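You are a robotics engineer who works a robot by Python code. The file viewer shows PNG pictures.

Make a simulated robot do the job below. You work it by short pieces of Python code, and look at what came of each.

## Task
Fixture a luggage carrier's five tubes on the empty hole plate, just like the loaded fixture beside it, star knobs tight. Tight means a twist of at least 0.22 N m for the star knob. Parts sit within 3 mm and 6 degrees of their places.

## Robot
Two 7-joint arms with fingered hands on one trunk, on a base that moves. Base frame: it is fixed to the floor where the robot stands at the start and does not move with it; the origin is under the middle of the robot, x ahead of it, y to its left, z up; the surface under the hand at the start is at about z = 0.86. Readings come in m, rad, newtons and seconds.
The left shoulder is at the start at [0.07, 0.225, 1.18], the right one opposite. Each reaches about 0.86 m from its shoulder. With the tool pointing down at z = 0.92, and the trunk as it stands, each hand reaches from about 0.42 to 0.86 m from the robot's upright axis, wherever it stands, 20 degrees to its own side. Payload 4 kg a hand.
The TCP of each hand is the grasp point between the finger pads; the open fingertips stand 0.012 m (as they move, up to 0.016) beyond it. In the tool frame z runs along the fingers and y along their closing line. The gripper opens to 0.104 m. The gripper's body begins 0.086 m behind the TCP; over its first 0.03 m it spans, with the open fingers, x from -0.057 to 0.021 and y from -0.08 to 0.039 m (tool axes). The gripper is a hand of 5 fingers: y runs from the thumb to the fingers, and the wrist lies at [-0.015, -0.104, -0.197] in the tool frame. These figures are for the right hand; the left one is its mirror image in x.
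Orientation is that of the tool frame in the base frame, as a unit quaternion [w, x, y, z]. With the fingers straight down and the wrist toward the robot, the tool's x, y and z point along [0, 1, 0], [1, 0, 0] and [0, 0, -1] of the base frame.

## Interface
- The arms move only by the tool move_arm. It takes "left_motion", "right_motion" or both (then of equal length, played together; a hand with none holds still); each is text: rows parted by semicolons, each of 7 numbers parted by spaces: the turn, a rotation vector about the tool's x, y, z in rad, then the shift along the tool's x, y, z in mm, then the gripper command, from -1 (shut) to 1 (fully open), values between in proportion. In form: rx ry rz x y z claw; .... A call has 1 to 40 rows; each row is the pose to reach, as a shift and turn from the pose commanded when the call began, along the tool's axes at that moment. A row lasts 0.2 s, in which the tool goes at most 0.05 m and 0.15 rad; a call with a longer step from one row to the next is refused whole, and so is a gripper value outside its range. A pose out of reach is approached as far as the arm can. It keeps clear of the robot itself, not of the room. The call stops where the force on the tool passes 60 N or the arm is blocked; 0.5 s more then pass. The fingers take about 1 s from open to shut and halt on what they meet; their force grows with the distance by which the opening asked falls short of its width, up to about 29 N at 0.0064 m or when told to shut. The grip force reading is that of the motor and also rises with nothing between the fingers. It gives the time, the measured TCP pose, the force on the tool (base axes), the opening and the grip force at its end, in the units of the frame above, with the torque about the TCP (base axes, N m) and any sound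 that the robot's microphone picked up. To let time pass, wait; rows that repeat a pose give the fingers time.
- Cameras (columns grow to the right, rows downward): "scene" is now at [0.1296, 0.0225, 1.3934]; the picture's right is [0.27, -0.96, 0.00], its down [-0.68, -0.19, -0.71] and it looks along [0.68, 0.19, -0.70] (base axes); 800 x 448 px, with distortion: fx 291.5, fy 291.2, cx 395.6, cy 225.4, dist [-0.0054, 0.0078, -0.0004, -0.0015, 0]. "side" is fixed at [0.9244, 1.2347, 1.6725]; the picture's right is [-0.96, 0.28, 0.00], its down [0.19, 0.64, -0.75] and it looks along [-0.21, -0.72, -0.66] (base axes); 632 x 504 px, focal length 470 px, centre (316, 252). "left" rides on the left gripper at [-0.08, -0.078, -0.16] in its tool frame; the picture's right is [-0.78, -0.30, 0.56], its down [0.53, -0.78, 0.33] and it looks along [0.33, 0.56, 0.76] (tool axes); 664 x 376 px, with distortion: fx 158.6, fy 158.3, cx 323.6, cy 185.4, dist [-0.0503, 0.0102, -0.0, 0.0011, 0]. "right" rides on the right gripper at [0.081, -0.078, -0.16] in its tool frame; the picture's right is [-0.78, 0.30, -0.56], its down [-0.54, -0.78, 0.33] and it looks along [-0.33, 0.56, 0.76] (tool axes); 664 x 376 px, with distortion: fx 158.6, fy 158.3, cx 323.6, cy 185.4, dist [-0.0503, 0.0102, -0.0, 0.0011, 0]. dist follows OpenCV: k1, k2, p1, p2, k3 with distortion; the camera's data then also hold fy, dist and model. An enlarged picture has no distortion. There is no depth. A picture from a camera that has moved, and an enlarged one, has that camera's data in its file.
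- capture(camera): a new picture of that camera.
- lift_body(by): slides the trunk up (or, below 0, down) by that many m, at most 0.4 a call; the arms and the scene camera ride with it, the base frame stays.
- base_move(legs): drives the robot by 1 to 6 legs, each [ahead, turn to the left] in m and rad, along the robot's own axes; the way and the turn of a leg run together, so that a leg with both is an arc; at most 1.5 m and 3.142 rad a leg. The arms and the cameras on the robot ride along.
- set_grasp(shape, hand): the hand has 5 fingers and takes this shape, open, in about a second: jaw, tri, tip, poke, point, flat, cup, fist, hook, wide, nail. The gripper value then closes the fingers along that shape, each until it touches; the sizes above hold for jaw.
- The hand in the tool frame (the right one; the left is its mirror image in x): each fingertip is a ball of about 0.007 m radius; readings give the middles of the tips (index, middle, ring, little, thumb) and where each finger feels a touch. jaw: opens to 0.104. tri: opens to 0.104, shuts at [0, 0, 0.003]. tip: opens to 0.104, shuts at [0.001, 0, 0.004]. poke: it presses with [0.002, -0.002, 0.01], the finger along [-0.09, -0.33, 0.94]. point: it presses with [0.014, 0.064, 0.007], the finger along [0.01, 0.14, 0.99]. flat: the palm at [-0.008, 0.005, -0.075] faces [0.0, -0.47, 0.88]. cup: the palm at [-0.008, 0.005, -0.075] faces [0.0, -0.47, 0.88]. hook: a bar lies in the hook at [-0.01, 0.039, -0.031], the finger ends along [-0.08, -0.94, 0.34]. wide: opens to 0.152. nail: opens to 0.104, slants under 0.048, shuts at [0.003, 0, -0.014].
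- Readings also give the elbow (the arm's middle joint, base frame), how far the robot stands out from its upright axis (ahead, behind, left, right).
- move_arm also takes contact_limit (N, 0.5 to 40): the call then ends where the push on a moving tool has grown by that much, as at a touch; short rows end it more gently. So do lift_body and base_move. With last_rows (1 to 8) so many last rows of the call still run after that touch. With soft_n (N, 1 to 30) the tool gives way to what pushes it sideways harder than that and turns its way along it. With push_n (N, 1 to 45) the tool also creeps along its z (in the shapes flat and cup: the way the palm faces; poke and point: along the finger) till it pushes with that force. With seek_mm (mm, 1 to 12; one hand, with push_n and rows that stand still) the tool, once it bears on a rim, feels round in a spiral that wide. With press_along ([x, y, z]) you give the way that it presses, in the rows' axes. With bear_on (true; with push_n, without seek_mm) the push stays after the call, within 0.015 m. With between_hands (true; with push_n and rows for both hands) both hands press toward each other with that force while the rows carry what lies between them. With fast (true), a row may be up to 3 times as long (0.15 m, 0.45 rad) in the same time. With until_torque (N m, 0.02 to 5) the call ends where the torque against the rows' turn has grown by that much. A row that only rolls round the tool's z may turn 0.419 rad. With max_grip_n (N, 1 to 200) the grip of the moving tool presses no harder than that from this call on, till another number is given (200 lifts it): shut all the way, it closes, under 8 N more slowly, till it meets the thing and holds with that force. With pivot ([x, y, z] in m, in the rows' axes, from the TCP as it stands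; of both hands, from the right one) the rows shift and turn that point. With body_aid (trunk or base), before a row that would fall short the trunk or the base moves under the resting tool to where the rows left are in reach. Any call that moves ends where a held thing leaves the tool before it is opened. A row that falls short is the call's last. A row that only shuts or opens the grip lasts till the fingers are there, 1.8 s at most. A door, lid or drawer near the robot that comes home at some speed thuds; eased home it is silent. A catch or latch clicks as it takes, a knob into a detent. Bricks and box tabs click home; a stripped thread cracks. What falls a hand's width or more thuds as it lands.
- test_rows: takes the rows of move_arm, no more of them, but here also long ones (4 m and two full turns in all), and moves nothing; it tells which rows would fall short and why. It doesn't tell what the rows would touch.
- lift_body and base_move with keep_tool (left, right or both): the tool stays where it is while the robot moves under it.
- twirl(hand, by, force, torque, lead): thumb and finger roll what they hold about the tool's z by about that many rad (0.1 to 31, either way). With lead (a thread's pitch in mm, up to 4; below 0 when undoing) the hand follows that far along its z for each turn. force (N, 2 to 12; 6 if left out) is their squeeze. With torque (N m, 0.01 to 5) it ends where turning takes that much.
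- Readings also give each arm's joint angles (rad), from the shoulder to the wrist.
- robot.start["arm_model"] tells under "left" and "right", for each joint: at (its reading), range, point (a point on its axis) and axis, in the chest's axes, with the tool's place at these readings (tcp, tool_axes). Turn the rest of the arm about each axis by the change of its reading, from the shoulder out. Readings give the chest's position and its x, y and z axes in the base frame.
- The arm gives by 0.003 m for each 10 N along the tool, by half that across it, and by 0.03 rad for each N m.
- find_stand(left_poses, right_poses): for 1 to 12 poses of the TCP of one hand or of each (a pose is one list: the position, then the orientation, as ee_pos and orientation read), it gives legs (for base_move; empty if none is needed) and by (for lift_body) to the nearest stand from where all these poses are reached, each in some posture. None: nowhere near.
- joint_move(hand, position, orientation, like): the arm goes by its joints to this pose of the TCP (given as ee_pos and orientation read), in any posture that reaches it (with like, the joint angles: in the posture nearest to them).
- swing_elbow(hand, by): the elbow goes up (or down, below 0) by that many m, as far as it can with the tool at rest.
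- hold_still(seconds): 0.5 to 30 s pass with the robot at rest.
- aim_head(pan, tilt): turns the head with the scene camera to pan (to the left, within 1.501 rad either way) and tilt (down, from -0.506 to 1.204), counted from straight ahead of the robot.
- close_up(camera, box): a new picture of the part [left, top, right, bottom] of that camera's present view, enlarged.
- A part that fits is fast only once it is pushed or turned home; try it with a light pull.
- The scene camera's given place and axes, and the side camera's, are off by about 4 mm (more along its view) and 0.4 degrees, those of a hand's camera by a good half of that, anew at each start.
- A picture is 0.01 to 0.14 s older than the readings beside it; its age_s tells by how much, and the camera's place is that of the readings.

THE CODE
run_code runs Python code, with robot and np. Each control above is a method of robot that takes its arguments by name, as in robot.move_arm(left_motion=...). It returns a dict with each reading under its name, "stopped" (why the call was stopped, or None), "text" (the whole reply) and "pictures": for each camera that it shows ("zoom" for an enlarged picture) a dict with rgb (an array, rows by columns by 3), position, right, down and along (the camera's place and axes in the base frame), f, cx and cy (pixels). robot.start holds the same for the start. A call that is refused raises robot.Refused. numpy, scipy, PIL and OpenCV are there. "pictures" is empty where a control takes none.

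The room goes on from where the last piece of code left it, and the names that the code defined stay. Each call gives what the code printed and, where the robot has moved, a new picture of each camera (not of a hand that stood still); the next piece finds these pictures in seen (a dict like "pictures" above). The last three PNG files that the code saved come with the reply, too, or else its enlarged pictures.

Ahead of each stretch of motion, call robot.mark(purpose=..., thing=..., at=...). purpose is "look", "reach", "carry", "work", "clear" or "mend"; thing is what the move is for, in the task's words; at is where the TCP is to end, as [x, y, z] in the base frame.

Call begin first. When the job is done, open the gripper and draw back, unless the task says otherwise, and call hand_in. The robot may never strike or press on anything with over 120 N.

Request:
begin()

```text
The code runs in /workdir/runs/start0.
clock: 0.0
left_ee_pos: [0.4598, 0.402, 1.1407]
left_orientation: [0.0, 0.707, 0.707, 0.0]
left_force: [-0.3, -0.7, -0.1]
left_moment: [0.0, 0.02, 0.0]
left_opening: 0.1039
left_grasp_force: 0.0
left_shape: jaw
left_fingertips: [[-0.0055, 0.058, 0.0028], [0.0107, 0.0595, 0.0043], [0.0279, 0.0595, -0.0001], [0.0428, 0.057, -0.0191], [-0.0004, -0.0597, 0.002]]
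left_joint angles: [0.857, 1.253, -0.152, 2.007, 1.314, -1.761, 0.469]
left_elbow: [0.1636, 0.5372, 1.1232]
right_ee_pos: [0.5787, -0.077, 1.2041]
right_orientation: [0.0, 0.708, 0.707, -0.001]
right_force: [0.4, -0.8, 0.8]
right_moment: [0.02, 0.0, 0.0]
right_opening: 0.1035
right_grasp_force: 0.0
right_shape: jaw
right_fingertips: [[0.0063, 0.0583, 0.003], [-0.0117, 0.0588, 0.0038], [-0.0282, 0.0588, 0.0], [-0.0425, 0.0564, -0.0187], [-0.0004, -0.0591, 0.0015]]
right_joint angles: [1.796, 0.426, -1.178, 1.573, -1.96, 1.766, -2.11]
right_elbow: [0.3675, -0.3471, 1.2561]
trunk travel left (down, up): [-0.675, 0.265]
robot x, y, heading: [-0.0003, -0.0018, 0.001]
stands out: [0.656, 0.27, 0.613, 0.42]
chest position: [0.0008, -0.0001, 1.1803]
chest axes: [[1.0, 0.0, -0.0002], [0.0, 1.0, -0.0001], [0.0002, 0.0001, 1.0]]
head pan, tilt: [0.274, 0.782]
at 0 s; pictures: scene, right, left, side
```

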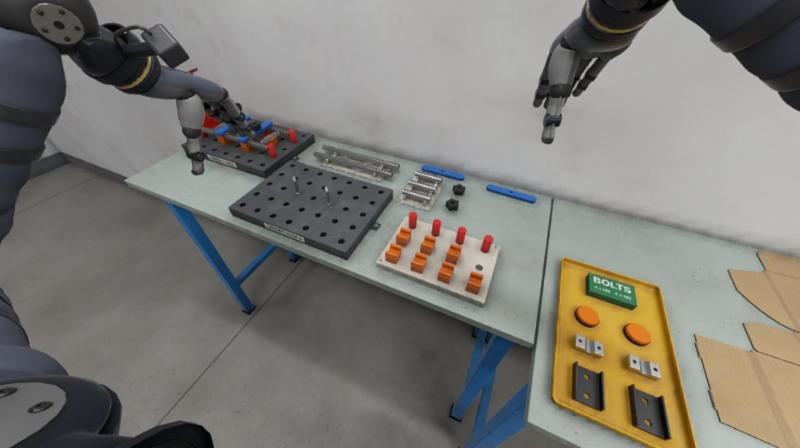

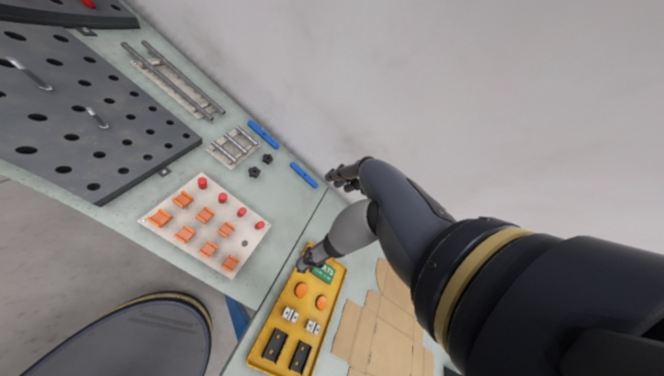

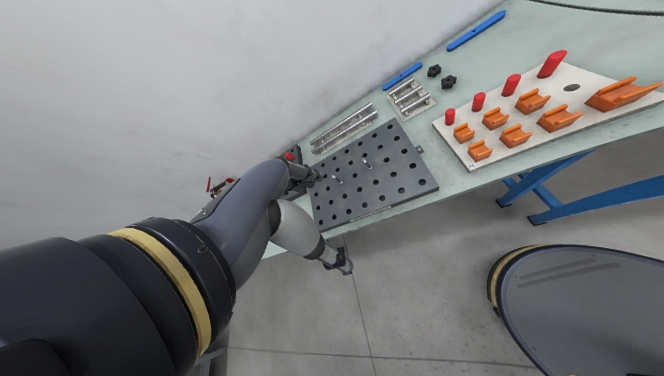

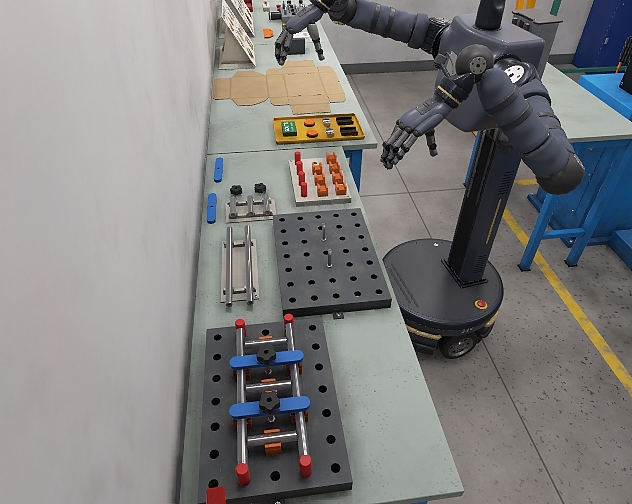

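```python
import numpy as np, cv2, json
from PIL import Image
print(robot.start.keys())
for k,v in robot.start['pictures'].items():
    print(k,{a:(b if a!='rgb' else b.shape) for a,b in v.items()})
print(robot.start['arm_model'])
def save(p,name):
    Image.fromarray(p['rgb'] if isinstance(p,dict) else p).save(name)
z1=robot.close_up(camera='side',box=[190,300,370,500])['pictures']['zoom']
z2=robot.close_up(camera='side',box=[200,140,400,330])['pictures']['zoom']
z3=robot.close_up(camera='scene',box=[170,85,330,195])['pictures']['zoom']
for z in (z1,z2,z3): print({a:(b if a!='rgb' else b.shape) for a,b in z.items()})
save(z1,'z1.png');save(z2,'z2.png');save(z3,'z3.png')
```

```text
dict_keys(['stopped', 'text', 'clock', 'left_ee_pos', 'left_orientation', 'left_force', 'left_moment', 'left_opening', 'left_grasp_force', 'left_shape', 'left_fingertips', 'left_joint angles', 'left_elbow', 'right_ee_pos', 'right_orientation', 'right_force', 'right_moment', 'right_opening', 'right_grasp_force', 'right_shape', 'right_fingertips', 'right_joint angles', 'right_elbow', 'trunk travel left (down, up)', 'robot x, y, heading', 'stands out', 'chest position', 'chest axes', 'head pan, tilt', 'pictures', 'arm_model'])
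scene {'position': array([0.1296, 0.0225, 1.3934]), 'right': array([ 2.703e-01, -9.628e-01,  1.000e-04]), 'down': array([-0.6786, -0.1906, -0.7094]), 'along': array([ 0.683 ,  0.1917, -0.7048]), 'f': 291.5, 'cx': 395.6, 'cy': 225.4, 'fy': 291.2, 'dist': array([-0.0054,  0.0078, -0.0004, -0.0015,  0.    ]), 'model': 'radial', 'age_s': 0.103, 'rgb': (448, 800, 3)}
right {'position': array([0.501 , 0.0029, 1.365 ]), 'right': array([ 0.2973, -0.7754,  0.5571]), 'down': array([-0.7763, -0.536 , -0.3317]), 'along': array([ 0.5558, -0.334 , -0.7613]), 'f': 158.6, 'cx': 323.6, 'cy': 185.4, 'fy': 158.3, 'dist': array([-0.0503,  0.0102, -0.    ,  0.0011,  0.    ]), 'model': 'radial', 'age_s': 0.094, 'rgb': (376, 664, 3)}
left {'position': array([0.3826, 0.3206, 1.3003]), 'right': array([-0.2956, -0.7761, -0.5571]), 'down': array([-0.7773,  0.5344, -0.3321]), 'along': array([ 0.5555,  0.3347, -0.7612]), 'f': 158.6, 'cx': 323.6, 'cy': 185.4, 'fy': 158.3, 'dist': array([-0.0503,  0.0102, -0.    ,  0.0011,  0.    ]), 'model': 'radial', 'age_s': 0.095, 'rgb': (376, 664, 3)}
side {'position': array([0.9244, 1.2347, 1.6725]), 'right': array([-0.9592,  0.2826,  0.    ]), 'down': array([ 0.1875,  0.6366, -0.7481]), 'along': array([-0.2114, -0.7176, -0.6636]), 'f': 469.5, 'cx': 316.0, 'cy': 252.0, 'age_s': 0.102, 'rgb': (504, 632, 3)}
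{'left': {'at': [0.85678, 1.25297, -0.15167, 2.00643, 1.31458, -1.76174, 0.46897], 'range': [[-1.15192, 2.96706], [-0.40143, 2.56563], [-2.56563, 2.56563], [0.03491, 2.51327], [-2.86234, 2.86234], [-2.00713, 2.00713], [-3.00197, 3.00197]], 'point': [[0.0698, 0.1548, 0.0001], [0.0698, 0.2248, 0.0001], [0.0932, 0.3189, -0.0201], [0.1629, 0.5374, -0.0543], [0.2316, 0.5102, 0.0148], [0.355, 0.4166, 0.1578], [0.3881, 0.4166, 0.1139]], 'axis': [[0.0, -1.0, -0.0001], [0.6547, -0.0001, 0.7559], [-0.2363, -0.9499, 0.2045], [0.6109, -0.3089, -0.729], [-0.5854, 0.4437, -0.6785], [-0.3609, -0.8921, -0.272], [-0.6018, -0.0001, 0.7987]], 'slides': [False, False, False, False, False, False, False], 'tcp': [0.4594, 0.4017, -0.0394], 'tool_axes': [[-0.0002, 1.0, 0.0], [1.0, 0.0002, -0.0001], [-0.0001, 0.0, -1.0]]}, 'right': {'at': [1.79525, 0.42656, -1.17792, 1.57202, -1.95983, 1.7654, -2.1108], 'range': [[-1.15192, 2.96706], [-0.40143, 2.56563], [-2.56563, 2.56563], [0.03491, 2.51327], [-2.86234, 2.86234], [-2.00713, 2.00713], [-3.00197, 3.00197]], 'point': [[0.0698, -0.1552, 0.0001], [0.0698, -0.2252, 0.0], [0.1577, -0.2661, 0.0201], [0.3684, -0.3449, 0.0761], [0.4146, -0.2696, 0.1256], [0.4749, -0.0923, 0.2222], [0.508, -0.0922, 0.1783]], 'axis': [[0.0, -1.0, -0.0001], [0.2227, 0.0001, -0.9749], [0.8876, -0.4137, 0.2027], [-0.3601, -0.3486, 0.8653], [0.2863, 0.8415, 0.4582], [-0.685, 0.5141, -0.5162], [0.6019, 0.0002, -0.7986]], 'slides': [False, False, False, False, False, False, False], 'tcp': [0.5794, -0.0772, 0.025], 'tool_axes': [[-0.0001, 1.0, 0.0001], [1.0, 0.0001, 0.0001], [0.0001, 0.0001, -1.0]]}}
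{'position': array([0.9244, 1.2347, 1.6725]), 'right': array([-0.9592,  0.2826,  0.    ]), 'down': array([ 0.1875,  0.6366, -0.7481]), 'along': array([-0.2114, -0.7176, -0.6636]), 'f': 1183.2, 'cx': 406.7, 'cy': -121.0, 'age_s': 0.102, 'rgb': (504, 632, 3)}
{'position': array([0.9244, 1.2347, 1.6725]), 'right': array([-0.9592,  0.2826,  0.    ]), 'down': array([ 0.1875,  0.6366, -0.7481]), 'along': array([-0.2114, -0.7176, -0.6636]), 'f': 1245.5, 'cx': 358.4, 'cy': 297.1, 'age_s': 0.102, 'rgb': (504, 632, 3)}
{'position': array([0.1296, 0.0225, 1.3934]), 'right': array([ 2.703e-01, -9.628e-01,  1.000e-04]), 'down': array([-0.6786, -0.1906, -0.7094]), 'along': array([ 0.683 ,  0.1917, -0.7048]), 'f': 1184.7, 'cx': 990.0, 'cy': 570.9, 'age_s': 0.103, 'rgb': (448, 800, 3)}
at 0 s; pictures: z1.png, z2.png, z3.png
```

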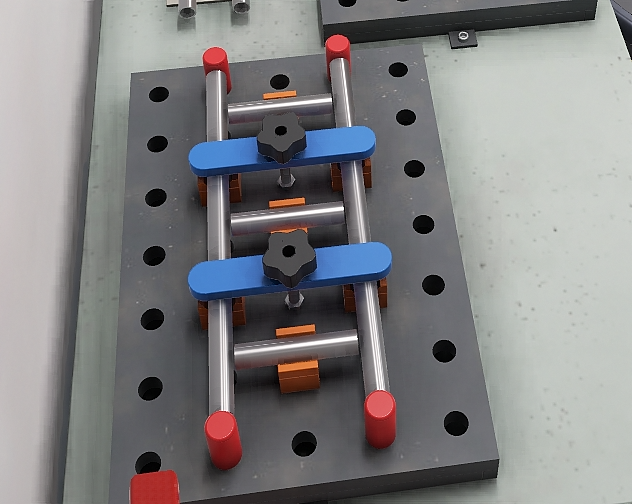

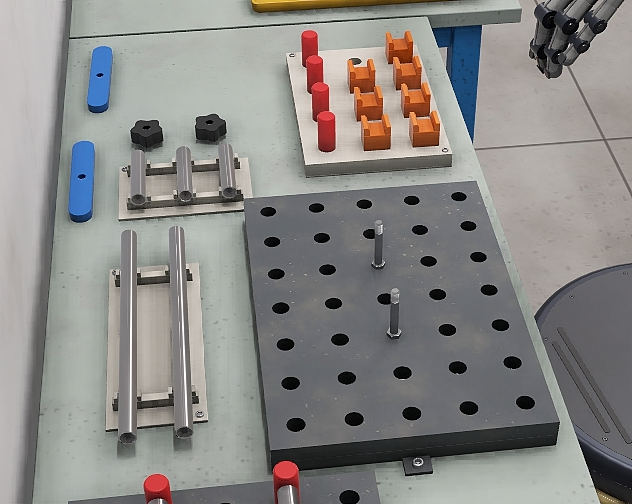

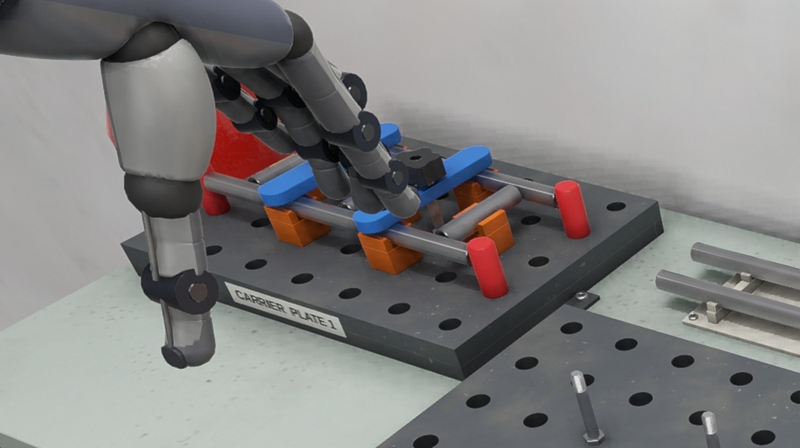

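```python
def zoom(cam,box,name=None):
    z=robot.close_up(camera=cam,box=box)['pictures']['zoom']
    if name: save(z,name)
    return z
za=zoom('side',[215,305,320,390],'z1.png')
zb=zoom('side',[220,385,325,490],'z2.png')
zc=zoom('scene',[370,195,510,310],'z3.png')
```

```text
at 0 s; pictures: z1.png, z2.png, z3.png
```

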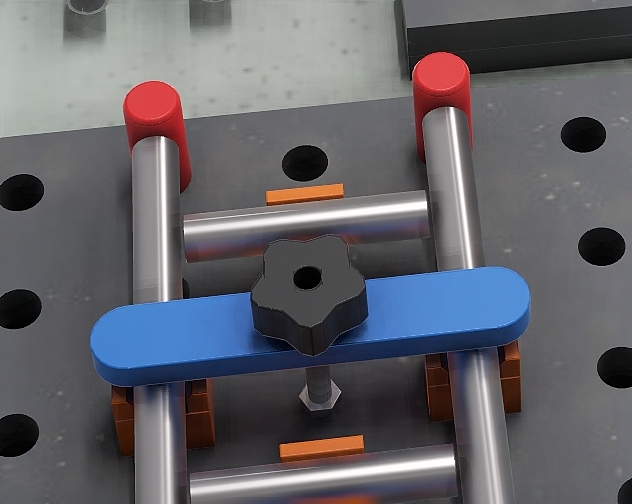

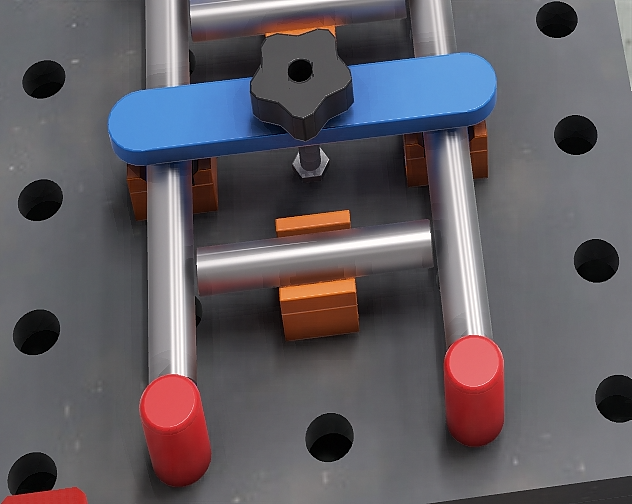

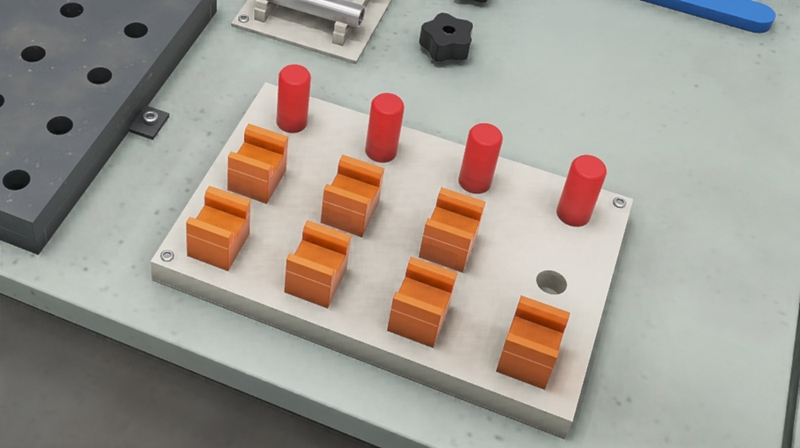

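```python
zd=zoom('scene',[222,150,402,265],'z1.png')
ze=zoom('scene',[395,155,545,220],'z2.png')
zf=zoom('scene',[305,130,440,215],'z3.png')
```

```text
at 0 s; pictures: z1.png, z2.png, z3.png
```

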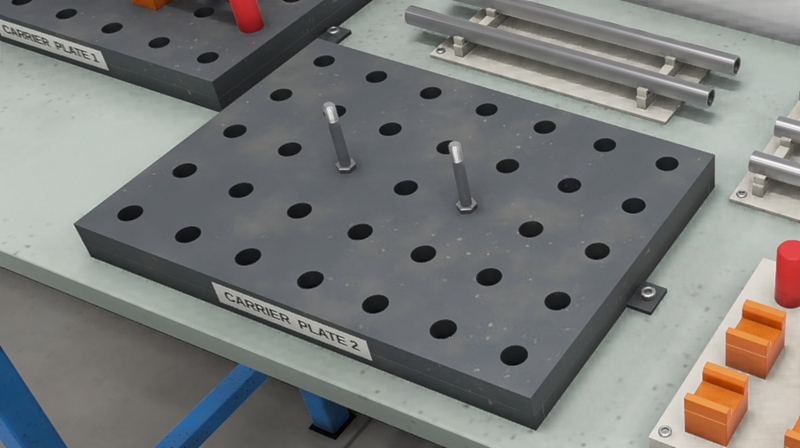

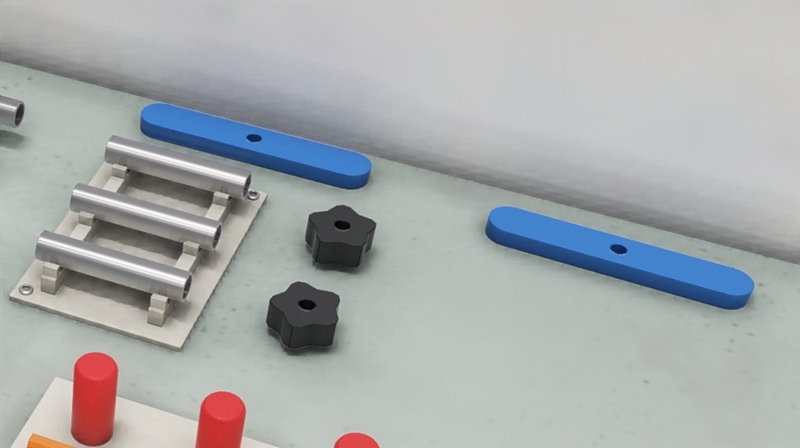

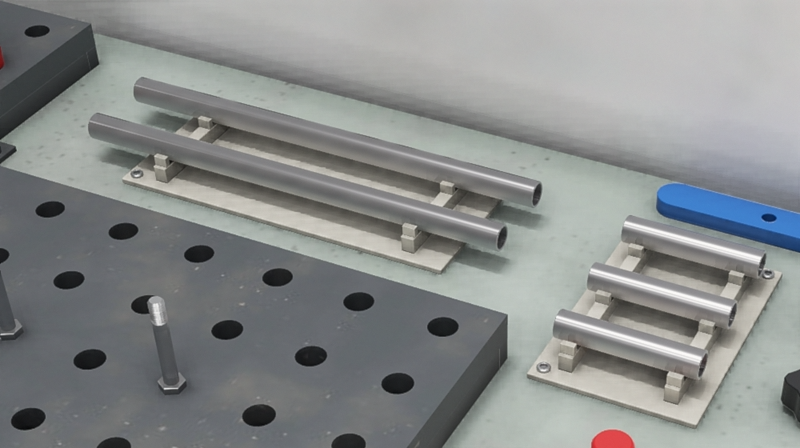

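```python
from scipy.optimize import least_squares
from scipy.spatial.transform import Rotation as Rot
np.set_printoptions(precision=4,suppress=True,linewidth=160)
def camR(p): return np.array([p['right'],p['down'],p['along']])
def ray(p,uv):
    uv=np.atleast_2d(np.array(uv,float))
    if 'dist' in p and p['dist'] is not None:
        K=np.array([[p['f'],0,p['cx']],[0,p.get('fy',p['f']),p['cy']],[0,0,1]])
        n=cv2.undistortPointsIter(uv.reshape(-1,1,2),K,np.array(p['dist']),None,None,(3,100,1e-9)).reshape(-1,2)
    else:
        n=np.c_[(uv[:,0]-p['cx'])/p['f'],(uv[:,1]-p['cy'])/p.get('fy',p['f'])]
    d=np.c_[n,np.ones(len(n))]@camR(p)
    return d/np.linalg.norm(d,axis=1,keepdims=True)
def proj(p,X):
    X=np.atleast_2d(np.array(X,float))
    c=(X-p['position'])@camR(p).T
    n=c[:,:2]/c[:,2:]
    if 'dist' in p and p['dist'] is not None:
        k1,k2,p1,p2,k3=p['dist'];x,y=n.T;r2=x*x+y*y
        s=1+k1*r2+k2*r2**2+k3*r2**3
        n=np.c_[x*s+2*p1*x*y+p2*(r2+2*x*x),y*s+p1*(r2+2*y*y)+2*p2*x*y]
    return np.c_[n[:,0]*p['f']+p['cx'],n[:,1]*p.get('fy',p['f'])+p['cy']]
def onz(p,uv,z):
    d=ray(p,uv);t=(z-p['position'][2])/d[:,2]
    return p['position']+d*t[:,None]
def tri(*obs):
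    A=np.zeros((3,3));b=np.zeros(3)
    for p,uv in obs:
        d=ray(p,uv)[0];M=np.eye(3)-np.outer(d,d);A+=M;b+=M@p['position']
    X=np.linalg.solve(A,b)
    e=[np.linalg.norm(np.cross(X-p['position'],ray(p,uv)[0])) for p,uv in obs]
    return X,np.array(e)
def holes(p,thr=35,amin=60,amax=2500):
    g=cv2.cvtColor(p['rgb'],cv2.COLOR_RGB2GRAY)
    g=cv2.GaussianBlur(g,(0,0),0.8)
    m=(g<thr).astype(np.uint8)
    cs,_=cv2.findContours(m,cv2.RETR_EXTERNAL,cv2.CHAIN_APPROX_NONE)
    out=[]
    for c in cs:
        a=cv2.contourArea(c)
        if amin<a<amax and len(c)>=8:
            e=cv2.fitEllipse(c);ea=np.pi*e[1][0]*e[1][1]/4
            if abs(a/ea-1)<0.06 and e[1][0]/e[1][1]>0.3: out.append([*e[0],*e[1]])
    return np.array(out)
zs=zoom('side',[268,200,398,322],'z1.png')
for z in (zd,zs):
    print(z['rgb'][230,330])
    h=holes(z,50);print(len(h))
    P=onz(z,h[:,:2],0.89)
    print(np.c_[h,P[:,:2]])
print(tri((zd,(514,355)),(z2,(458,197))),tri((zd,(667,163)),(z2,(268,211))),tri((zd,(130,213)),(z2,(525,403))),tri((zd,(324,61)),(z2,(296,425))))
```

```text
[103 106 110]
35
[[513.5485 355.167   17.9168  25.7391   0.5332   0.2667]
 [442.7871 328.8583  16.7186  25.5046   0.5415   0.3169]
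 [374.9825 303.8249  15.7402  25.2204   0.5498   0.3671]
 [557.1263 300.768   15.9225  24.4096   0.583    0.2587]
 [309.8871 279.5925  14.8726  25.1613   0.5582   0.4176]
 [488.5567 276.6466  15.4271  23.7125   0.5915   0.3089]
 [247.4438 256.4608  14.2358  24.9559   0.5665   0.468 ]
 [422.8435 253.6866  14.5528  23.4694   0.5998   0.3592]
 [596.9374 250.9213  14.3948  22.6856   0.6331   0.2506]
 [187.6136 234.207   13.434   24.8814   0.5749   0.5184]
 [359.5028 231.633   13.5311  23.628    0.6081   0.4096]
 [530.5002 229.0811  13.8213  22.607    0.6413   0.3009]
 [129.7816 212.8718  12.8355  24.8221   0.5832   0.569 ]
 [299.0349 210.4161  12.7842  23.2241   0.6165   0.4598]
 [633.2212 205.4013  13.2504  22.0177   0.683    0.2427]
 [240.5834 189.812   12.3331  23.6123   0.6251   0.5104]
 [405.2664 187.5122  12.7032  22.1757   0.6583   0.4015]
 [568.9608 185.0262  12.3977  21.7425   0.6916   0.2929]
 [184.2342 170.2481  11.5613  23.0682   0.6334   0.5609]
 [506.9483 165.7895  12.0828  21.1134   0.6998   0.3432]
 [666.5795 163.4331  11.5578  21.2451   0.733    0.2348]
 [289.4576 149.0605  11.2859  21.7625   0.6752   0.5023]
 [604.2966 144.726   11.2785  20.6935   0.7415   0.285 ]
 [234.4382 130.8683  10.7638  21.6621   0.6836   0.5529]
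 [389.8871 128.7565  10.7132  20.7191   0.7169   0.4439]
 [544.1798 126.889   10.672   20.3089   0.7498   0.3352]
 [486.1993 109.3994  10.5425  20.1236   0.7585   0.3855]
 [280.5016  94.6033   9.5296  20.4293   0.7336   0.545 ]
 [430.1392  92.7596   9.867   19.7952   0.7668   0.4358]
 [375.9412  76.5078   9.2267  20.0843   0.7754   0.4864]
 [323.6401  60.7201   9.0369  19.6572   0.7841   0.5369]
 [207.2042  57.4064   8.6302  20.2422   0.7632   0.6287]
 [158.5868  42.2745   8.3336  19.9613   0.7718   0.6794]
 [111.3721  27.6961   7.9598  19.9017   0.7803   0.7303]
 [ 65.7958  13.5323   7.7446  20.0216   0.7889   0.7812]]
[113 113 118]
33
[[148.0406 413.0869  20.5143  28.5537   0.7723   0.5297]
 [238.8215 404.4277  20.6469  27.9902   0.723    0.5375]
 [328.4272 395.8353  20.1946  28.0884   0.6739   0.5453]
 [417.3663 387.1335  19.9383  27.9931   0.6247   0.553 ]
 [505.4154 378.7253  19.6483  28.2124   0.5756   0.5608]
 [139.6452 348.4762  19.0905  27.4954   0.7647   0.4806]
 [227.2786 340.4022  19.0727  27.1815   0.7155   0.4884]
 [314.0433 332.2917  18.7013  26.8769   0.6663   0.4961]
 [400.0537 324.2382  18.4612  26.8716   0.6172   0.5039]
 [485.357  316.3503  18.2347  27.3123   0.568    0.5117]
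 [131.842  288.1872  17.8423  26.4236   0.7571   0.4316]
 [216.7108 280.5324  17.5915  26.3151   0.7079   0.4394]
 [383.9214 265.517   17.2878  26.2079   0.6096   0.4549]
 [466.3961 258.1707  16.89    26.1911   0.5606   0.4627]
 [124.3624 231.5968  16.7542  25.4774   0.7496   0.3825]
 [206.5965 224.4231  16.4976  25.1587   0.7003   0.3902]
 [286.3152 217.274   16.8157  20.7176   0.6522   0.3976]
 [368.7099 210.2977  16.0361  25.0961   0.6021   0.4057]
 [448.7361 203.344   15.832   25.0965   0.553    0.4135]
 [117.5322 178.519   15.4525  24.783    0.7419   0.3334]
 [197.1255 171.6854  15.2376  24.5498   0.6928   0.3411]
 [354.5048 158.618   14.9873  24.3018   0.5946   0.3568]
 [432.1883 152.0031  14.4485  24.277    0.5454   0.3645]
 [110.9703 128.5947  14.5895  23.9248   0.7344   0.2844]
 [188.3811 122.1408  14.3006  23.598    0.6852   0.292 ]
 [262.799  116.0412  14.9242  17.7846   0.6375   0.2995]
 [341.169  109.8865  14.0578  23.5791   0.587    0.3078]
 [416.5922 103.7429  13.8754  23.3042   0.5379   0.3156]
 [104.9626  81.5623  13.4188  22.6752   0.7268   0.2354]
 [180.0355  75.5636  13.3818  22.8829   0.6776   0.2431]
 [254.5438  69.5963  13.247   22.6583   0.6285   0.2508]
 [328.4835  63.7933  13.0198  22.5175   0.5794   0.2586]
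 [401.8558  58.1732  12.9073  22.4146   0.5304   0.2666]]
(array([0.5321, 0.2667, 0.8904]), array([0.001, 0.001])) (array([0.7282, 0.2345, 0.8921]), array([0.0022, 0.0022])) (array([0.5785, 0.5646, 0.8942]), array([0.0008, 0.0008])) (array([0.7747, 0.5323, 0.8946]), array([0.0026, 0.0026]))
at 0 s; pictures: z1.png
```

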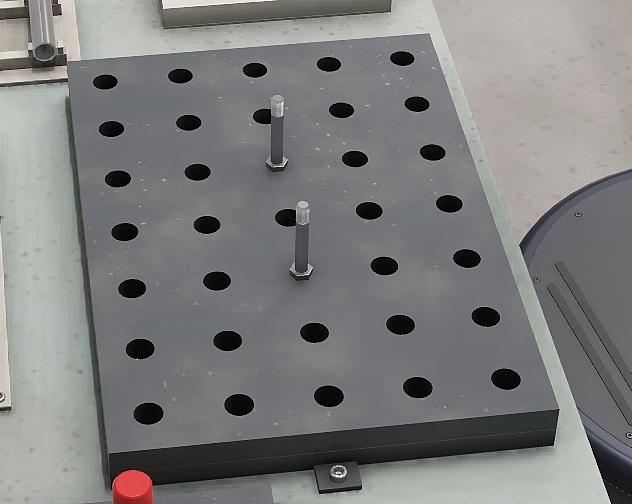

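```python
zr=zoom('right',[0,20,210,210],'z1.png')
zl=zoom('left',[300,110,445,240],'z2.png')
zl2=zoom('left',[425,40,664,180],'z3.png')
for z in (zr,zl):
    h=holes(z,45,amin=30);print(len(h))
    P=onz(z,h[:,:2],0.895)
    print(np.c_[h,P[:,:2]])
```

```text
27
[[244.1206 330.1018  11.3361  23.287    0.5256   0.2533]
 [306.311  298.4475   9.5501  19.7005   0.5746   0.2456]
 [186.9031 296.096   12.2487  27.7534   0.5334   0.3016]
 [357.3845 272.2604   8.513   16.4397   0.6232   0.238 ]
 [256.7083 266.6254  10.2833  23.0075   0.5821   0.294 ]
 [123.9995 259.0376  12.3204  32.0322   0.541    0.3501]
 [400.4573 249.9556   7.5196  13.5737   0.6721   0.2307]
 [313.7272 242.0809   8.4185  18.8892   0.6309   0.2867]
 [437.1264 231.0444   6.1484  12.4394   0.7207   0.2233]
 [202.6622 232.0062  10.3614  26.334    0.5897   0.3427]
 [361.8099 221.8514   7.9191  15.9752   0.6794   0.2791]
 [ 54.7774 218.4092  13.152   36.4257   0.5486   0.3988]
 [402.6494 204.3956   6.8253  13.8648   0.7282   0.2717]
 [144.0386 194.4528  10.9962  29.2874   0.5972   0.3913]
 [320.5399 191.4196   8.0755  17.6426   0.6871   0.3278]
 [365.6686 175.7634   7.      14.7031   0.7358   0.3205]
 [216.39   175.0325   9.605   23.8574   0.6459   0.3839]
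 [276.2316 159.0687   7.7973  19.6068   0.6945   0.3763]
 [ 80.3942 153.5461  11.0654  33.3155   0.6049   0.4399]
 [326.4513 145.4757   6.8002  17.0377   0.7433   0.369 ]
 [228.8175 124.3163   8.1697  22.1316   0.702    0.4249]
 [284.5004 113.0748   7.1534  18.3317   0.7508   0.4177]
 [ 12.5585 109.2646  11.9807  32.1365   0.6128   0.4879]
 [100.8656  96.6266   9.5639  26.8749   0.6602   0.4815]
 [177.8161  86.836    8.3665  25.2862   0.7097   0.4735]
 [239.7477  78.509    7.2324  21.3892   0.7583   0.4662]
 [192.0712  41.4767   7.1542  22.8809   0.7659   0.5146]]
26
[[181.6846 322.5097   9.4414  12.5679   0.5681   0.5524]
 [219.191  307.8469  10.5952  12.8722   0.5606   0.5036]
 [259.8723 291.4114  10.8999  13.5208   0.5538   0.455 ]
 [174.7188 281.4145   8.4123  11.2866   0.6167   0.5448]
 [210.0297 265.7379   9.7782  11.8047   0.6094   0.4961]
 [248.4485 248.6326  10.1751  12.3181   0.6021   0.4473]
 [168.2333 244.2087   7.5508  10.6726   0.6653   0.5375]
 [290.2429 229.97    11.1377  13.2707   0.5948   0.3986]
 [201.694  227.8007   8.1935  11.0392   0.6579   0.4887]
 [336.0647 209.475   11.2347  14.1384   0.5876   0.3498]
 [194.0883 193.134    7.2932  10.5436   0.7067   0.4813]
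 [277.2264 190.5954   9.9276  12.4829   0.6433   0.3911]
 [228.4424 174.8442   7.944   11.0034   0.6992   0.4323]
 [187.2158 161.4917   6.4772  10.2783   0.7554   0.4737]
 [442.298  161.9187  11.6728  18.4665   0.5731   0.2519]
 [265.2183 155.2811   8.5409  11.6417   0.6917   0.3839]
 [366.7856 146.59    10.4016  14.7      0.6286   0.2936]
 [219.6728 142.8219   6.7903  10.6669   0.748    0.4249]
 [305.5174 133.6553   9.0445  12.8431   0.6844   0.3349]
 [254.6073 122.7272   7.521   11.1811   0.7406   0.3761]
 [418.264  121.215   11.3587  16.5942   0.6213   0.2447]
 [348.9866 110.3352  10.1577  13.5659   0.6772   0.2863]
 [292.1685 101.2033   7.9915  11.9397   0.7331   0.3276]
 [396.8932  84.6328  10.1812  15.5109   0.6698   0.2373]
 [333.0171  77.7439   8.4308  13.4859   0.7257   0.279 ]
 [377.5427  51.9676   8.9754  14.5411   0.7185   0.2301]]
at 0 s; pictures: z1.png, z2.png, z3.png
```

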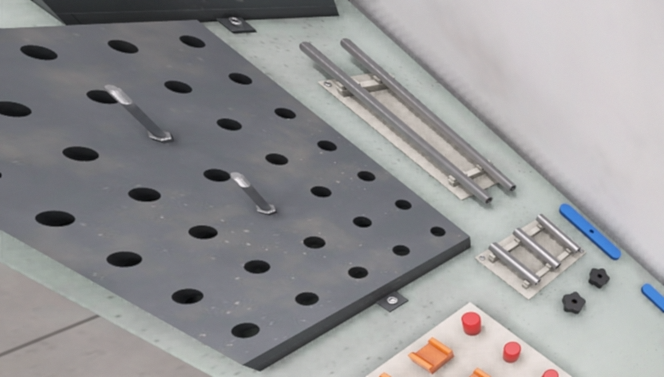

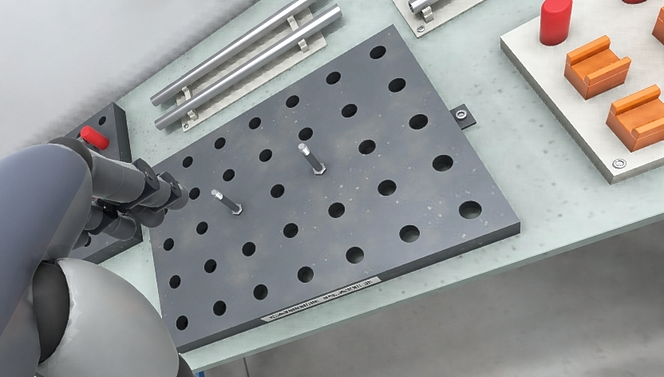

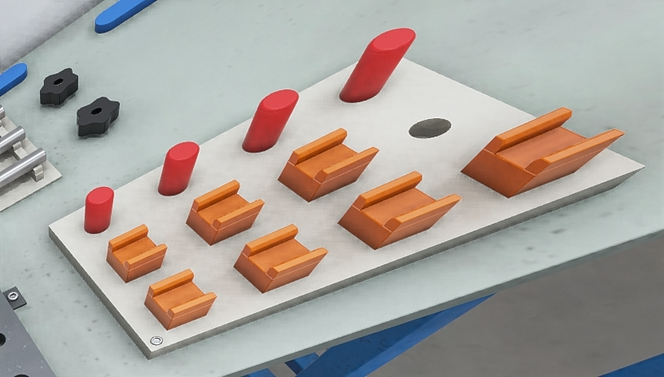

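```python
def corr(p,e):
    # e: 3 translation (camera axes), 3 rotation (camera axes)
    q=dict(p);R=camR(p)
    q['position']=p['position']+e[:3]@R
    R2=Rot.from_rotvec(e[3:]).as_matrix().T@R
    q['right'],q['down'],q['along']=R2
    return q
def plate_pts(pl,ij,pitch=0.05):
    c,s=np.cos(pl[3]),np.sin(pl[3]);ij=np.atleast_2d(ij)*pitch
    return np.c_[pl[0]+c*ij[:,0]-s*ij[:,1],pl[1]+s*ij[:,0]+c*ij[:,1],np.full(len(ij),pl[2])]
def assign(p,h,pl,z=None,tol=0.35):
    P=onz(p,h[:,:2],pl[2] if z is None else z)
    c,s=np.cos(pl[3]),np.sin(pl[3]);d=P[:,:2]-pl[:2]
    ij=np.c_[c*d[:,0]+s*d[:,1],-s*d[:,0]+c*d[:,1]]/0.05
    r=np.round(ij);ok=(np.abs(ij-r).max(1)<tol)&(np.abs(r[:,0])<=2)&(np.abs(r[:,1])<=3)
    return r[ok],h[ok,:2]
pl0=np.array([0.652,0.397,0.89,-0.158])
OBS=[]
for cam,z,thr in (('scene',zd,50),('side',zs,50),('right',zr,45),('left',zl,45)):
    ij,uv=assign(z,holes(z,thr,amin=30),pl0)
    if cam=='side':
        k=~((ij[:,0]==0)&((ij[:,1]==0)|(ij[:,1]==-2)));ij,uv=ij[k],uv[k]
    OBS.append((cam,z,'p2',ij,uv));print(cam,len(ij))
h=holes(z1,45);print(np.c_[h,onz(z1,h[:,:2],0.89)])
h=holes(z3,45,amin=30);print(np.c_[h,onz(z3,h[:,:2],0.89)])
cams=['scene','side','right','left']
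sig={'scene':[.003,.003,.005]+[np.radians(.3)]*3,'side':[.003,.003,.005]+[np.radians(.3)]*3,'right':[.0018,.0018,.003]+[np.radians(.17)]*3,'left':[.0018,.0018,.003]+[np.radians(.17)]*3}
def res(x,pitch=0.05):
    r=[]
    E={c:x[4+6*i:10+6*i] for i,c in enumerate(cams)}
    for cam,z,_,ij,uv in OBS:
        r.append((proj(corr(z,E[cam]),plate_pts(x[:4],ij,pitch))-uv).ravel()/0.4)
    for c in cams:r.append(E[c]/sig[c])
    return np.concatenate(r)
for pitch in (0.049,0.05,0.051):
    s=least_squares(res,np.r_[pl0,np.zeros(24)],x_scale=0.001,args=(pitch,),loss='soft_l1')
    print(pitch,s.cost,s.x[:4],np.degrees(s.x[3]))
    for i,c in enumerate(cams):print(c,s.x[4+6*i:7+6*i]*1000,np.degrees(s.x[7+6*i:10+6*i]))
    print(np.std(s.fun[:-24])*0.4)
```

```text
scene 31
side 31
right 27
left 26
[[147.8499 462.744   20.2871  26.0668   0.9933   0.8821   0.89  ]
 [303.7683 443.3456  23.1971  24.7329   0.8949   0.8984   0.89  ]
 [455.6625 423.0838  22.985   23.8304   0.7964   0.9138   0.89  ]
 [149.8668 388.1613  20.9223  24.6372   0.9859   0.8337   0.89  ]
 [443.8502 350.66    21.2697  22.392    0.7887   0.8646   0.89  ]
 [151.9513 318.8581  19.3967  23.0864   0.9783   0.7845   0.89  ]
 [432.9957 284.5951  19.3798  21.1381   0.7811   0.8153   0.89  ]
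 [153.7625 255.3932  18.0515  21.738    0.9707   0.7352   0.89  ]
 [288.2826 250.7232  11.0226  12.4713   0.8752   0.7594   0.89  ]
 [423.0497 224.0633  17.7612  20.0494   0.7736   0.7661   0.89  ]
 [155.538  197.1975  16.42    20.1864   0.963    0.686    0.89  ]
 [413.8831 168.3179  15.8524  19.1849   0.766    0.7169   0.89  ]
 [157.1452 143.5241  15.0232  19.6015   0.9553   0.6368   0.89  ]
 [280.471  130.2219   8.8098  11.8235   0.8585   0.6519   0.89  ]
 [405.5    117.      14.4664  18.0766   0.7584   0.6677   0.89  ]
 [158.5261  94.0267  13.7436  18.7704   0.9478   0.5876   0.89  ]
 [279.3394  81.5115  13.3746  17.8027   0.8492   0.603    0.89  ]
 [397.5609  69.4665  13.4037  17.4074   0.7509   0.6186   0.89  ]]
[[425.574  441.7587  11.1389  24.3837   0.6335   0.5609   0.89  ]
 [762.641  437.2923  12.4864  21.8631   0.6997   0.3431   0.89  ]
 [535.1121 419.9506  11.4297  22.8402   0.675    0.5023   0.89  ]
 [477.7837 400.8376  10.852   22.7239   0.6835   0.5529   0.89  ]
 [640.3436 398.6999  10.9467  21.831    0.7168   0.4438   0.89  ]
 [740.8806 378.5401  10.8803  20.3936   0.7583   0.3854   0.89  ]
 [526.0444 362.9152   9.7454  21.2836   0.7336   0.5449   0.89  ]
 [682.2929 361.0064  10.0815  20.6796   0.7668   0.4358   0.89  ]
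 [625.6827 344.0262   9.8911  20.5775   0.7753   0.4864   0.89  ]
 [570.9892 327.6031   9.0989  20.219    0.7839   0.5369   0.89  ]
 [449.5294 324.0587   8.9029  21.1169   0.7632   0.6286   0.89  ]
 [398.6435 308.3542   8.2917  20.5195   0.7716   0.6793   0.89  ]
 [349.3729 293.0339   7.6848  20.3525   0.7803   0.7302   0.89  ]
 [301.8387 278.09     7.3658  20.4342   0.7891   0.7812   0.89  ]
 [255.3661 263.9978   7.3108  20.1222   0.7973   0.8322   0.89  ]
 [538.1094 261.1197   7.6812  18.7319   0.8637   0.6126   0.89  ]
 [615.4415 206.262    6.6543  17.1899   0.964    0.5966   0.89  ]]
0.049 26.498793589279547 [ 0.6437  0.3879  0.8988 -0.1542] -8.836920722847479
scene [ 0.6722 -0.3101  7.0165] [-0.1745  0.116  -0.4616]
side [  1.8161 -11.0019  21.2824] [ 0.1695  0.1453 -0.0881]
right [-2.7187 -2.5783 -2.3846] [-0.0755 -0.2247  0.0246]
left [ 1.1754 -0.5776 -0.4916] [ 0.3655 -0.0315  0.0802]
0.1982753364721825
0.05 18.849341204959476 [ 0.6477  0.3923  0.8898 -0.1534] -8.789118310282884
scene [2.3436 3.6546 1.4764] [-0.1827  0.0846 -0.4961]
side [-0.4418 -0.7581 -0.4148] [ 0.1644  0.1009 -0.1148]
right [ 0.4692 -1.8041 -1.0276] [-0.0361 -0.2129  0.0016]
left [0.1032 1.2382 0.2117] [ 0.239  -0.0777  0.0717]
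0.20219663995284037
0.051 29.13625902421678 [ 0.6511  0.396   0.8811 -0.1528] -8.754120044920503
scene [ 4.3914  8.1221 -4.7569] [-0.1821  0.0592 -0.5207]
side [ -2.4979   8.5918 -21.7605] [ 0.152   0.0678 -0.1335]
right [ 4.2213 -0.4582 -0.0431] [-0.0161 -0.205  -0.0297]
left [-0.5042  3.6885  0.2465] [ 0.1828 -0.1125  0.056 ]
0.2046631976894533
at 0 s; pictures: none, as the robot has not moved
```

```python
s=least_squares(res,np.r_[pl0,np.zeros(24)],x_scale=0.001,loss='soft_l1')
PL=s.x[:4].copy();E={c:s.x[4+6*i:10+6*i].copy() for i,c in enumerate(cams)}
J=s.jac;print('sd',np.sqrt(np.diag(np.linalg.inv(J.T@J)))[:4])
def C(p,cam): return corr(p,E[cam])
def toP(X,pl=None):
    pl=PL if pl is None else pl
    X=np.atleast_2d(X);c,s_=np.cos(pl[3]),np.sin(pl[3]);d=X[:,:2]-pl[:2]
    return np.c_[c*d[:,0]+s_*d[:,1],-s_*d[:,0]+c*d[:,1],X[:,2]-pl[2]]*1000
def fromP(U,pl=None):
    pl=PL if pl is None else pl
    U=np.atleast_2d(np.array(U,float))/1000;c,s_=np.cos(pl[3]),np.sin(pl[3])
    return np.c_[pl[0]+c*U[:,0]-s_*U[:,1],pl[1]+s_*U[:,0]+c*U[:,1],pl[2]+U[:,2]]
h=holes(z1,45);print(toP(onz(C(z1,'side'),h[:,:2],PL[2])).round(1))
h=holes(z3,45,amin=30);print(toP(onz(C(z3,'scene'),h[:,:2],PL[2])).round(1)[-7:])
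zt=zoom('side',[280,140,370,212],'z1.png')
zu=zoom('side',[200,150,290,228],'z2.png')
zv=zoom('side',[195,220,290,315],'z3.png')
```

```text
sd [0.0017 0.0015 0.0016 0.0018]
[[265.  534.    0. ]
 [165.1 535.    0. ]
 [ 65.1 535.    0. ]
 [265.1 484.9   0. ]
 [ 65.1 485.    0. ]
 [265.1 435.    0. ]
 [ 65.1 434.9   0. ]
 [265.1 384.9   0. ]
 [166.9 394.    0. ]
 [ 65.1 384.9   0. ]
 [265.1 334.9   0. ]
 [ 65.1 334.8   0. ]
 [265.1 284.8   0. ]
 [166.8 284.7   0. ]
 [ 65.1 284.9   0. ]
 [265.1 234.9   0. ]
 [165.1 234.8   0. ]
 [ 65.2 234.9   0. ]]
[[ 64.9 235.    0. ]
 [ 64.8 285.    0. ]
 [ 64.9 335.    0. ]
 [ 65.1 385.1   0. ]
 [ 64.8 435.    0. ]
 [164.9 235.1   0. ]
 [264.8 235.1   0. ]]
at 0 s; pictures: z1.png, z2.png, z3.png
```

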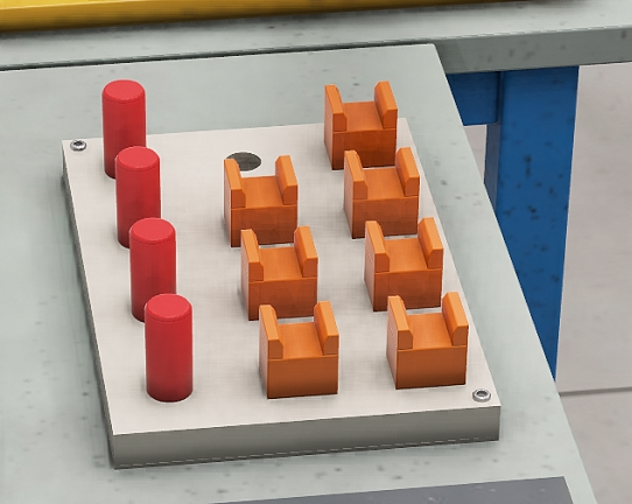

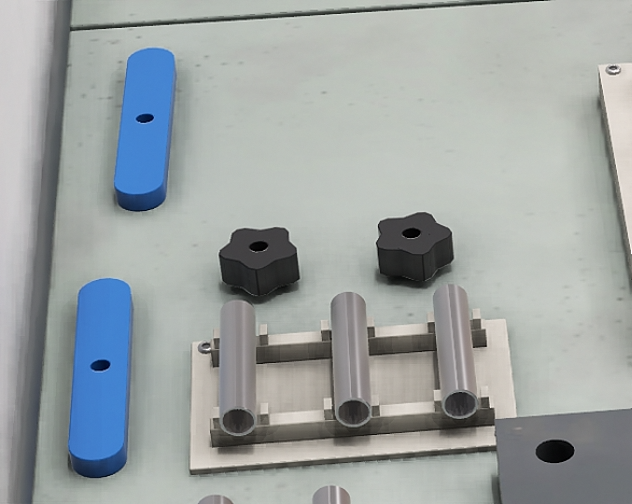

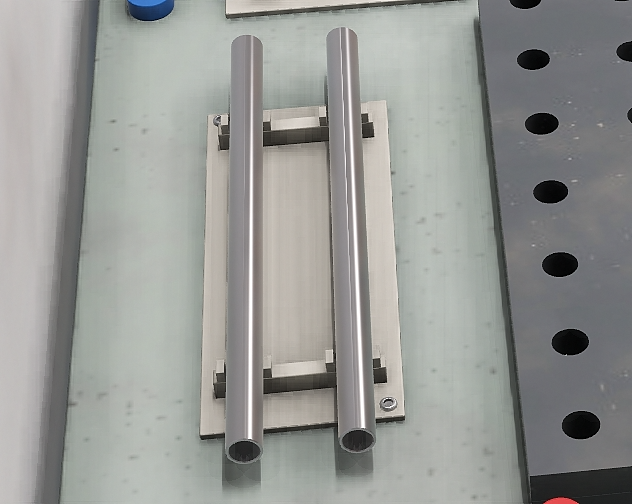

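```python
def T(*obs):
    X,e=tri(*[(C(p,c),uv) for p,c,uv in obs]);return toP(X)[0].round(1),(e*1000).round(1)
def Z(p,c,uv,h): return toP(onz(C(p,c),uv,PL[2]+h/1000)).round(1)
print('tray hole',T((zc,'scene',(551.5,282)),(zl2,'left',(430,128)),(zt,'side',(243,161))))
print('tray screw A',T((zc,'scene',(167,255.5)),(zl2,'left',(156.5,341)),(zt,'side',(481,394.5))))
print('tray screw B',T((zc,'scene',(619,202)),(zt,'side',(78.5,145))))
for a,b,c in (((294.5,74),(168.5,305),(100,193)),((387,103),(152.5,229),(184,149)),((484.5,134),(137.5,157),(279.5,98)),((588.5,166),(124,91),(393,38))):
    print('pin top',T((zc,'scene',a),(zt,'side',b),(zl2,'left',c)))
print('knob far',T((ze,'scene',(342,226)),(zu,'side',(258.5,246))))
print('knob near',T((ze,'scene',(306,304.5)),(zu,'side',(411.5,233))))
print('strap L',T((ze,'scene',(254,138)),(zu,'side',(100,365.5))))
print('strap R',T((ze,'scene',(618.5,249)),(zu,'side',(145,118))))
print('stud tops',T((zd,'scene',(455,145)),(zs,'side',(277.5,98))),T((zd,'scene',(328,105)),(zs,'side',(303,204))))
print('ref pin',T((z3,'scene',(482,245)),(za,'side',(441,73))),T((z3,'scene',(567.5,187)),(za,'side',(153,102))))
print('ref knob',T((z3,'scene',(417,158)),(za,'side',(307.5,277))))
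zA=zoom('scene',[380,222,445,280],'z1.png')
zB=zoom('scene',[430,240,495,300],'z2.png')
zC=zoom('scene',[235,110,310,165],'z3.png')
```

```text
tray hole (array([ -30.1, -455.1,  -12.1]), array([0.3, 0.3, 0.2]))
tray screw A (array([-105.2, -252.1,  -11.3]), array([0.2, 0.6, 0.3]))
tray screw B (array([  44.7, -477.9,  -11. ]), array([0.2, 0.2]))
pin top (array([  25. , -275.1,   30.1]), array([0.4, 0.5, 0.8]))
pin top (array([  24.8, -335. ,   30. ]), array([0.3, 0.4, 0.7]))
pin top (array([  24.8, -394.5,   29.9]), array([0.5, 0.1, 0.6]))
pin top (array([  24.9, -454.6,   29.5]), array([0.1, 0.6, 0.5]))
knob far (array([ 224.2, -338. ,  -10.4]), array([0., 0.]))
knob near (array([ 152.9, -339.5,  -10.1]), array([0.1, 0.1]))
strap L (array([ 296.5, -265.9,  -20.4]), array([0.2, 0.2]))
strap R (array([ 281. , -476.3,  -20.1]), array([0.2, 0.2]))
stud tops (array([ -0.1, -50.7,  53.1]), array([0.1, 0.1])) (array([-0.3, 49.6, 53.7]), array([0., 0.]))
ref pin (array([115. , 233.8,  40. ]), array([0.5, 0.5])) (array([214.8, 234.2,  40.5]), array([0.6, 0.6]))
ref knob (array([165.1, 334. ,  65.9]), array([0.5, 0.5]))
at 0 s; pictures: z1.png, z2.png, z3.png
```

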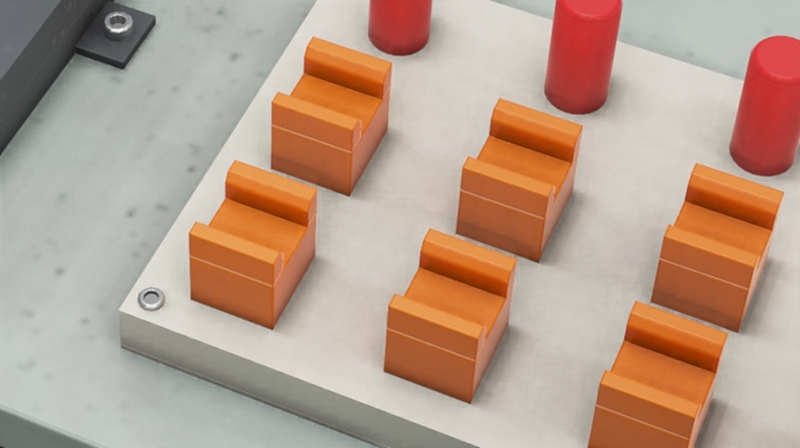

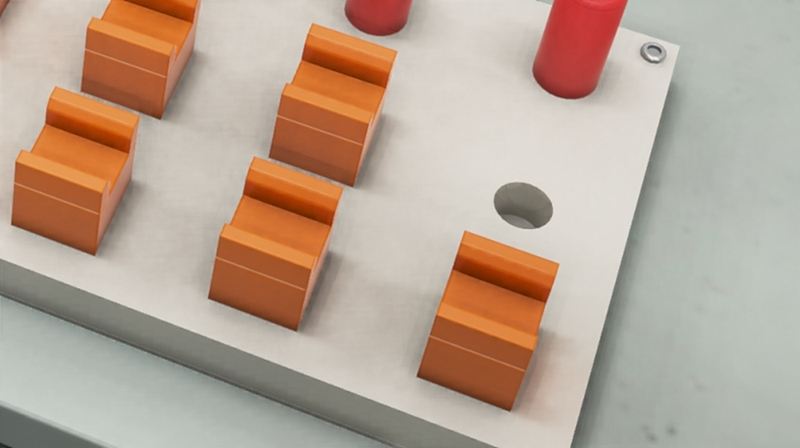

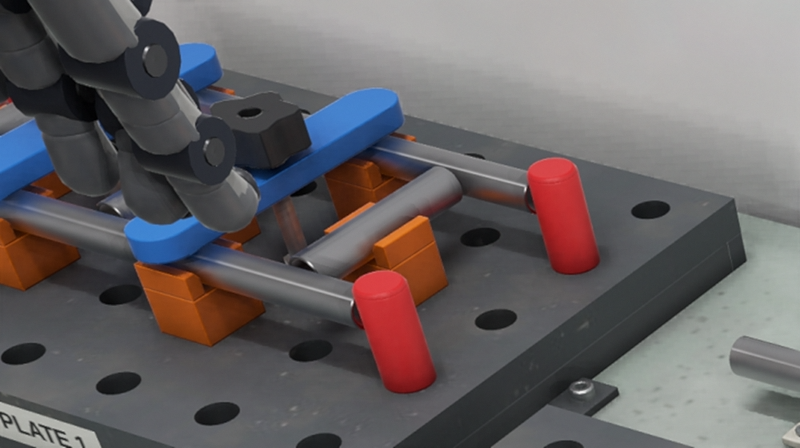

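```python
print('blk0 near-right-bottom',T((zA,'scene',(272,327)),(zA,'scene',(272,327.1))) if 0 else '')
# block at (-85,-275): corners
print('bottom near-left',T((zA,'scene',(191,298)),(zt,'side',(465,384))))
print('top near-left',T((zA,'scene',(189.5,231)),(zt,'side',(468,323))))
print('line near-left',T((zA,'scene',(190,256)),(zt,'side',(467,346))))
print('top far-left',T((zA,'scene',(235,161)),(zt,'side',(395,327))))
for name,pic,pts in (('b(-85,-275)',zA,[(191,298),(272,327),(314,253)]),('b(-30,-275)',zA,[(272,165),(349,194),(387,128)]),('b(-85,-335)',zA,[(385,370),(471,402),(507,325)]),('b(-30,-335)',zA,[(457,231),(539,261),(571,193)]),('b(-85,-395)',zB,[(209,297),(297,329),(328,252)]),('b(-30,-395)',zB,[(269,156),(354,185),(382,115)]),('b(-85,-455)',zB,[(417,376),(511,409),(537,330)])):
    q=Z(pic,'scene',pts,-10);d=q[0]-q[1];print(name,q[:,:2].tolist(),np.linalg.norm(d).round(1),np.degrees(np.arctan2(-d[0],d[1])).round(1),((q[0]+q[2])/2)[:2])
print('side bottoms',Z(zt,'side',[(394,389),(465,384),(267,398),(338,393)],-10))
# tubes
print('long near: left end',Z(zv,'side',[(357,440),(244,450)],-5),Z(zv,'side',[(357,440),(244,450)],0))
print('long right ends',Z(zf,'scene',[(502.5,237),(537.5,193)],-5),Z(zf,'scene',[(502.5,237),(537.5,193)],0))
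print('short left ends',Z(zu,'side',[(461,404),(353,412),(238,421)],-5),Z(zu,'side',[(461,404),(353,412),(238,421)],0))
print('short right ends',Z(ze,'scene',[(186.5,287),(218,235),(247,185)],-5),Z(ze,'scene',[(186.5,287),(218,235),(247,185)],0))
```

```text
blk0 near-right-bottom 
bottom near-left (array([ -99.7, -262.1,  -11.9]), array([0.3, 0.3]))
top near-left (array([ -99.8, -262.5,   18.5]), array([0.1, 0.1]))
line near-left (array([ -99.8, -262.2,    7.3]), array([0.2, 0.2]))
top far-left (array([ -69.7, -262.9,   18.2]), array([0.8, 0.8]))
b(-85,-275) [[-100.7, -262.9], [-100.3, -288.2], [-70.7, -288.0]] 25.3 0.9 [ -85.7  -275.45]
b(-30,-275) [[-44.8, -262.7], [-45.5, -288.3], [-16.1, -288.3]] 25.6 -1.6 [ -30.45 -275.5 ]
b(-85,-335) [[-100.5, -323.0], [-100.5, -348.6], [-71.4, -348.3]] 25.6 -0.0 [ -85.95 -335.65]
b(-30,-335) [[-45.2, -322.8], [-45.6, -348.5], [-17.0, -348.3]] 25.7 -0.9 [ -31.1  -335.55]
b(-85,-395) [[-100.7, -382.8], [-100.5, -408.3], [-71.8, -408.6]] 25.5 0.4 [ -86.25 -395.7 ]
b(-30,-395) [[-45.8, -382.6], [-45.5, -408.5], [-16.3, -408.7]] 25.9 0.7 [ -31.05 -395.65]
b(-85,-455) [[-101.1, -442.5], [-100.4, -468.2], [-72.6, -468.8]] 25.7 1.6 [ -86.85 -455.65]
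side bottoms [[ -68.9 -259.4  -10. ]
 [ -99.3 -259.2  -10. ]
 [ -14.7 -259.8  -10. ]
 [ -45.  -259.5  -10. ]]
long near: left end [[194.9 141.8  -5. ]
 [242.6 141.3  -5. ]] [[194.6 146.5   0. ]
 [241.9 146.    0. ]]
long right ends [[ 192.  -141.3   -5. ]
 [ 240.5 -141.    -5. ]] [[ 185.5 -144.3    0. ]
 [ 233.6 -144.     0. ]]
short left ends [[ 137.3 -195.    -5. ]
 [ 184.  -195.2   -5. ]
 [ 233.3 -195.1   -5. ]] [[ 137.4 -188.2    0. ]
 [ 183.7 -188.4    0. ]
 [ 232.7 -188.3    0. ]]
short right ends [[ 134.3 -281.7   -5. ]
 [ 181.5 -282.1   -5. ]
 [ 230.2 -281.9   -5. ]] [[ 128.4 -283.3    0. ]
 [ 175.2 -283.7    0. ]
 [ 223.4 -283.5    0. ]]
at 0 s; pictures: none, as the robot has not moved
```

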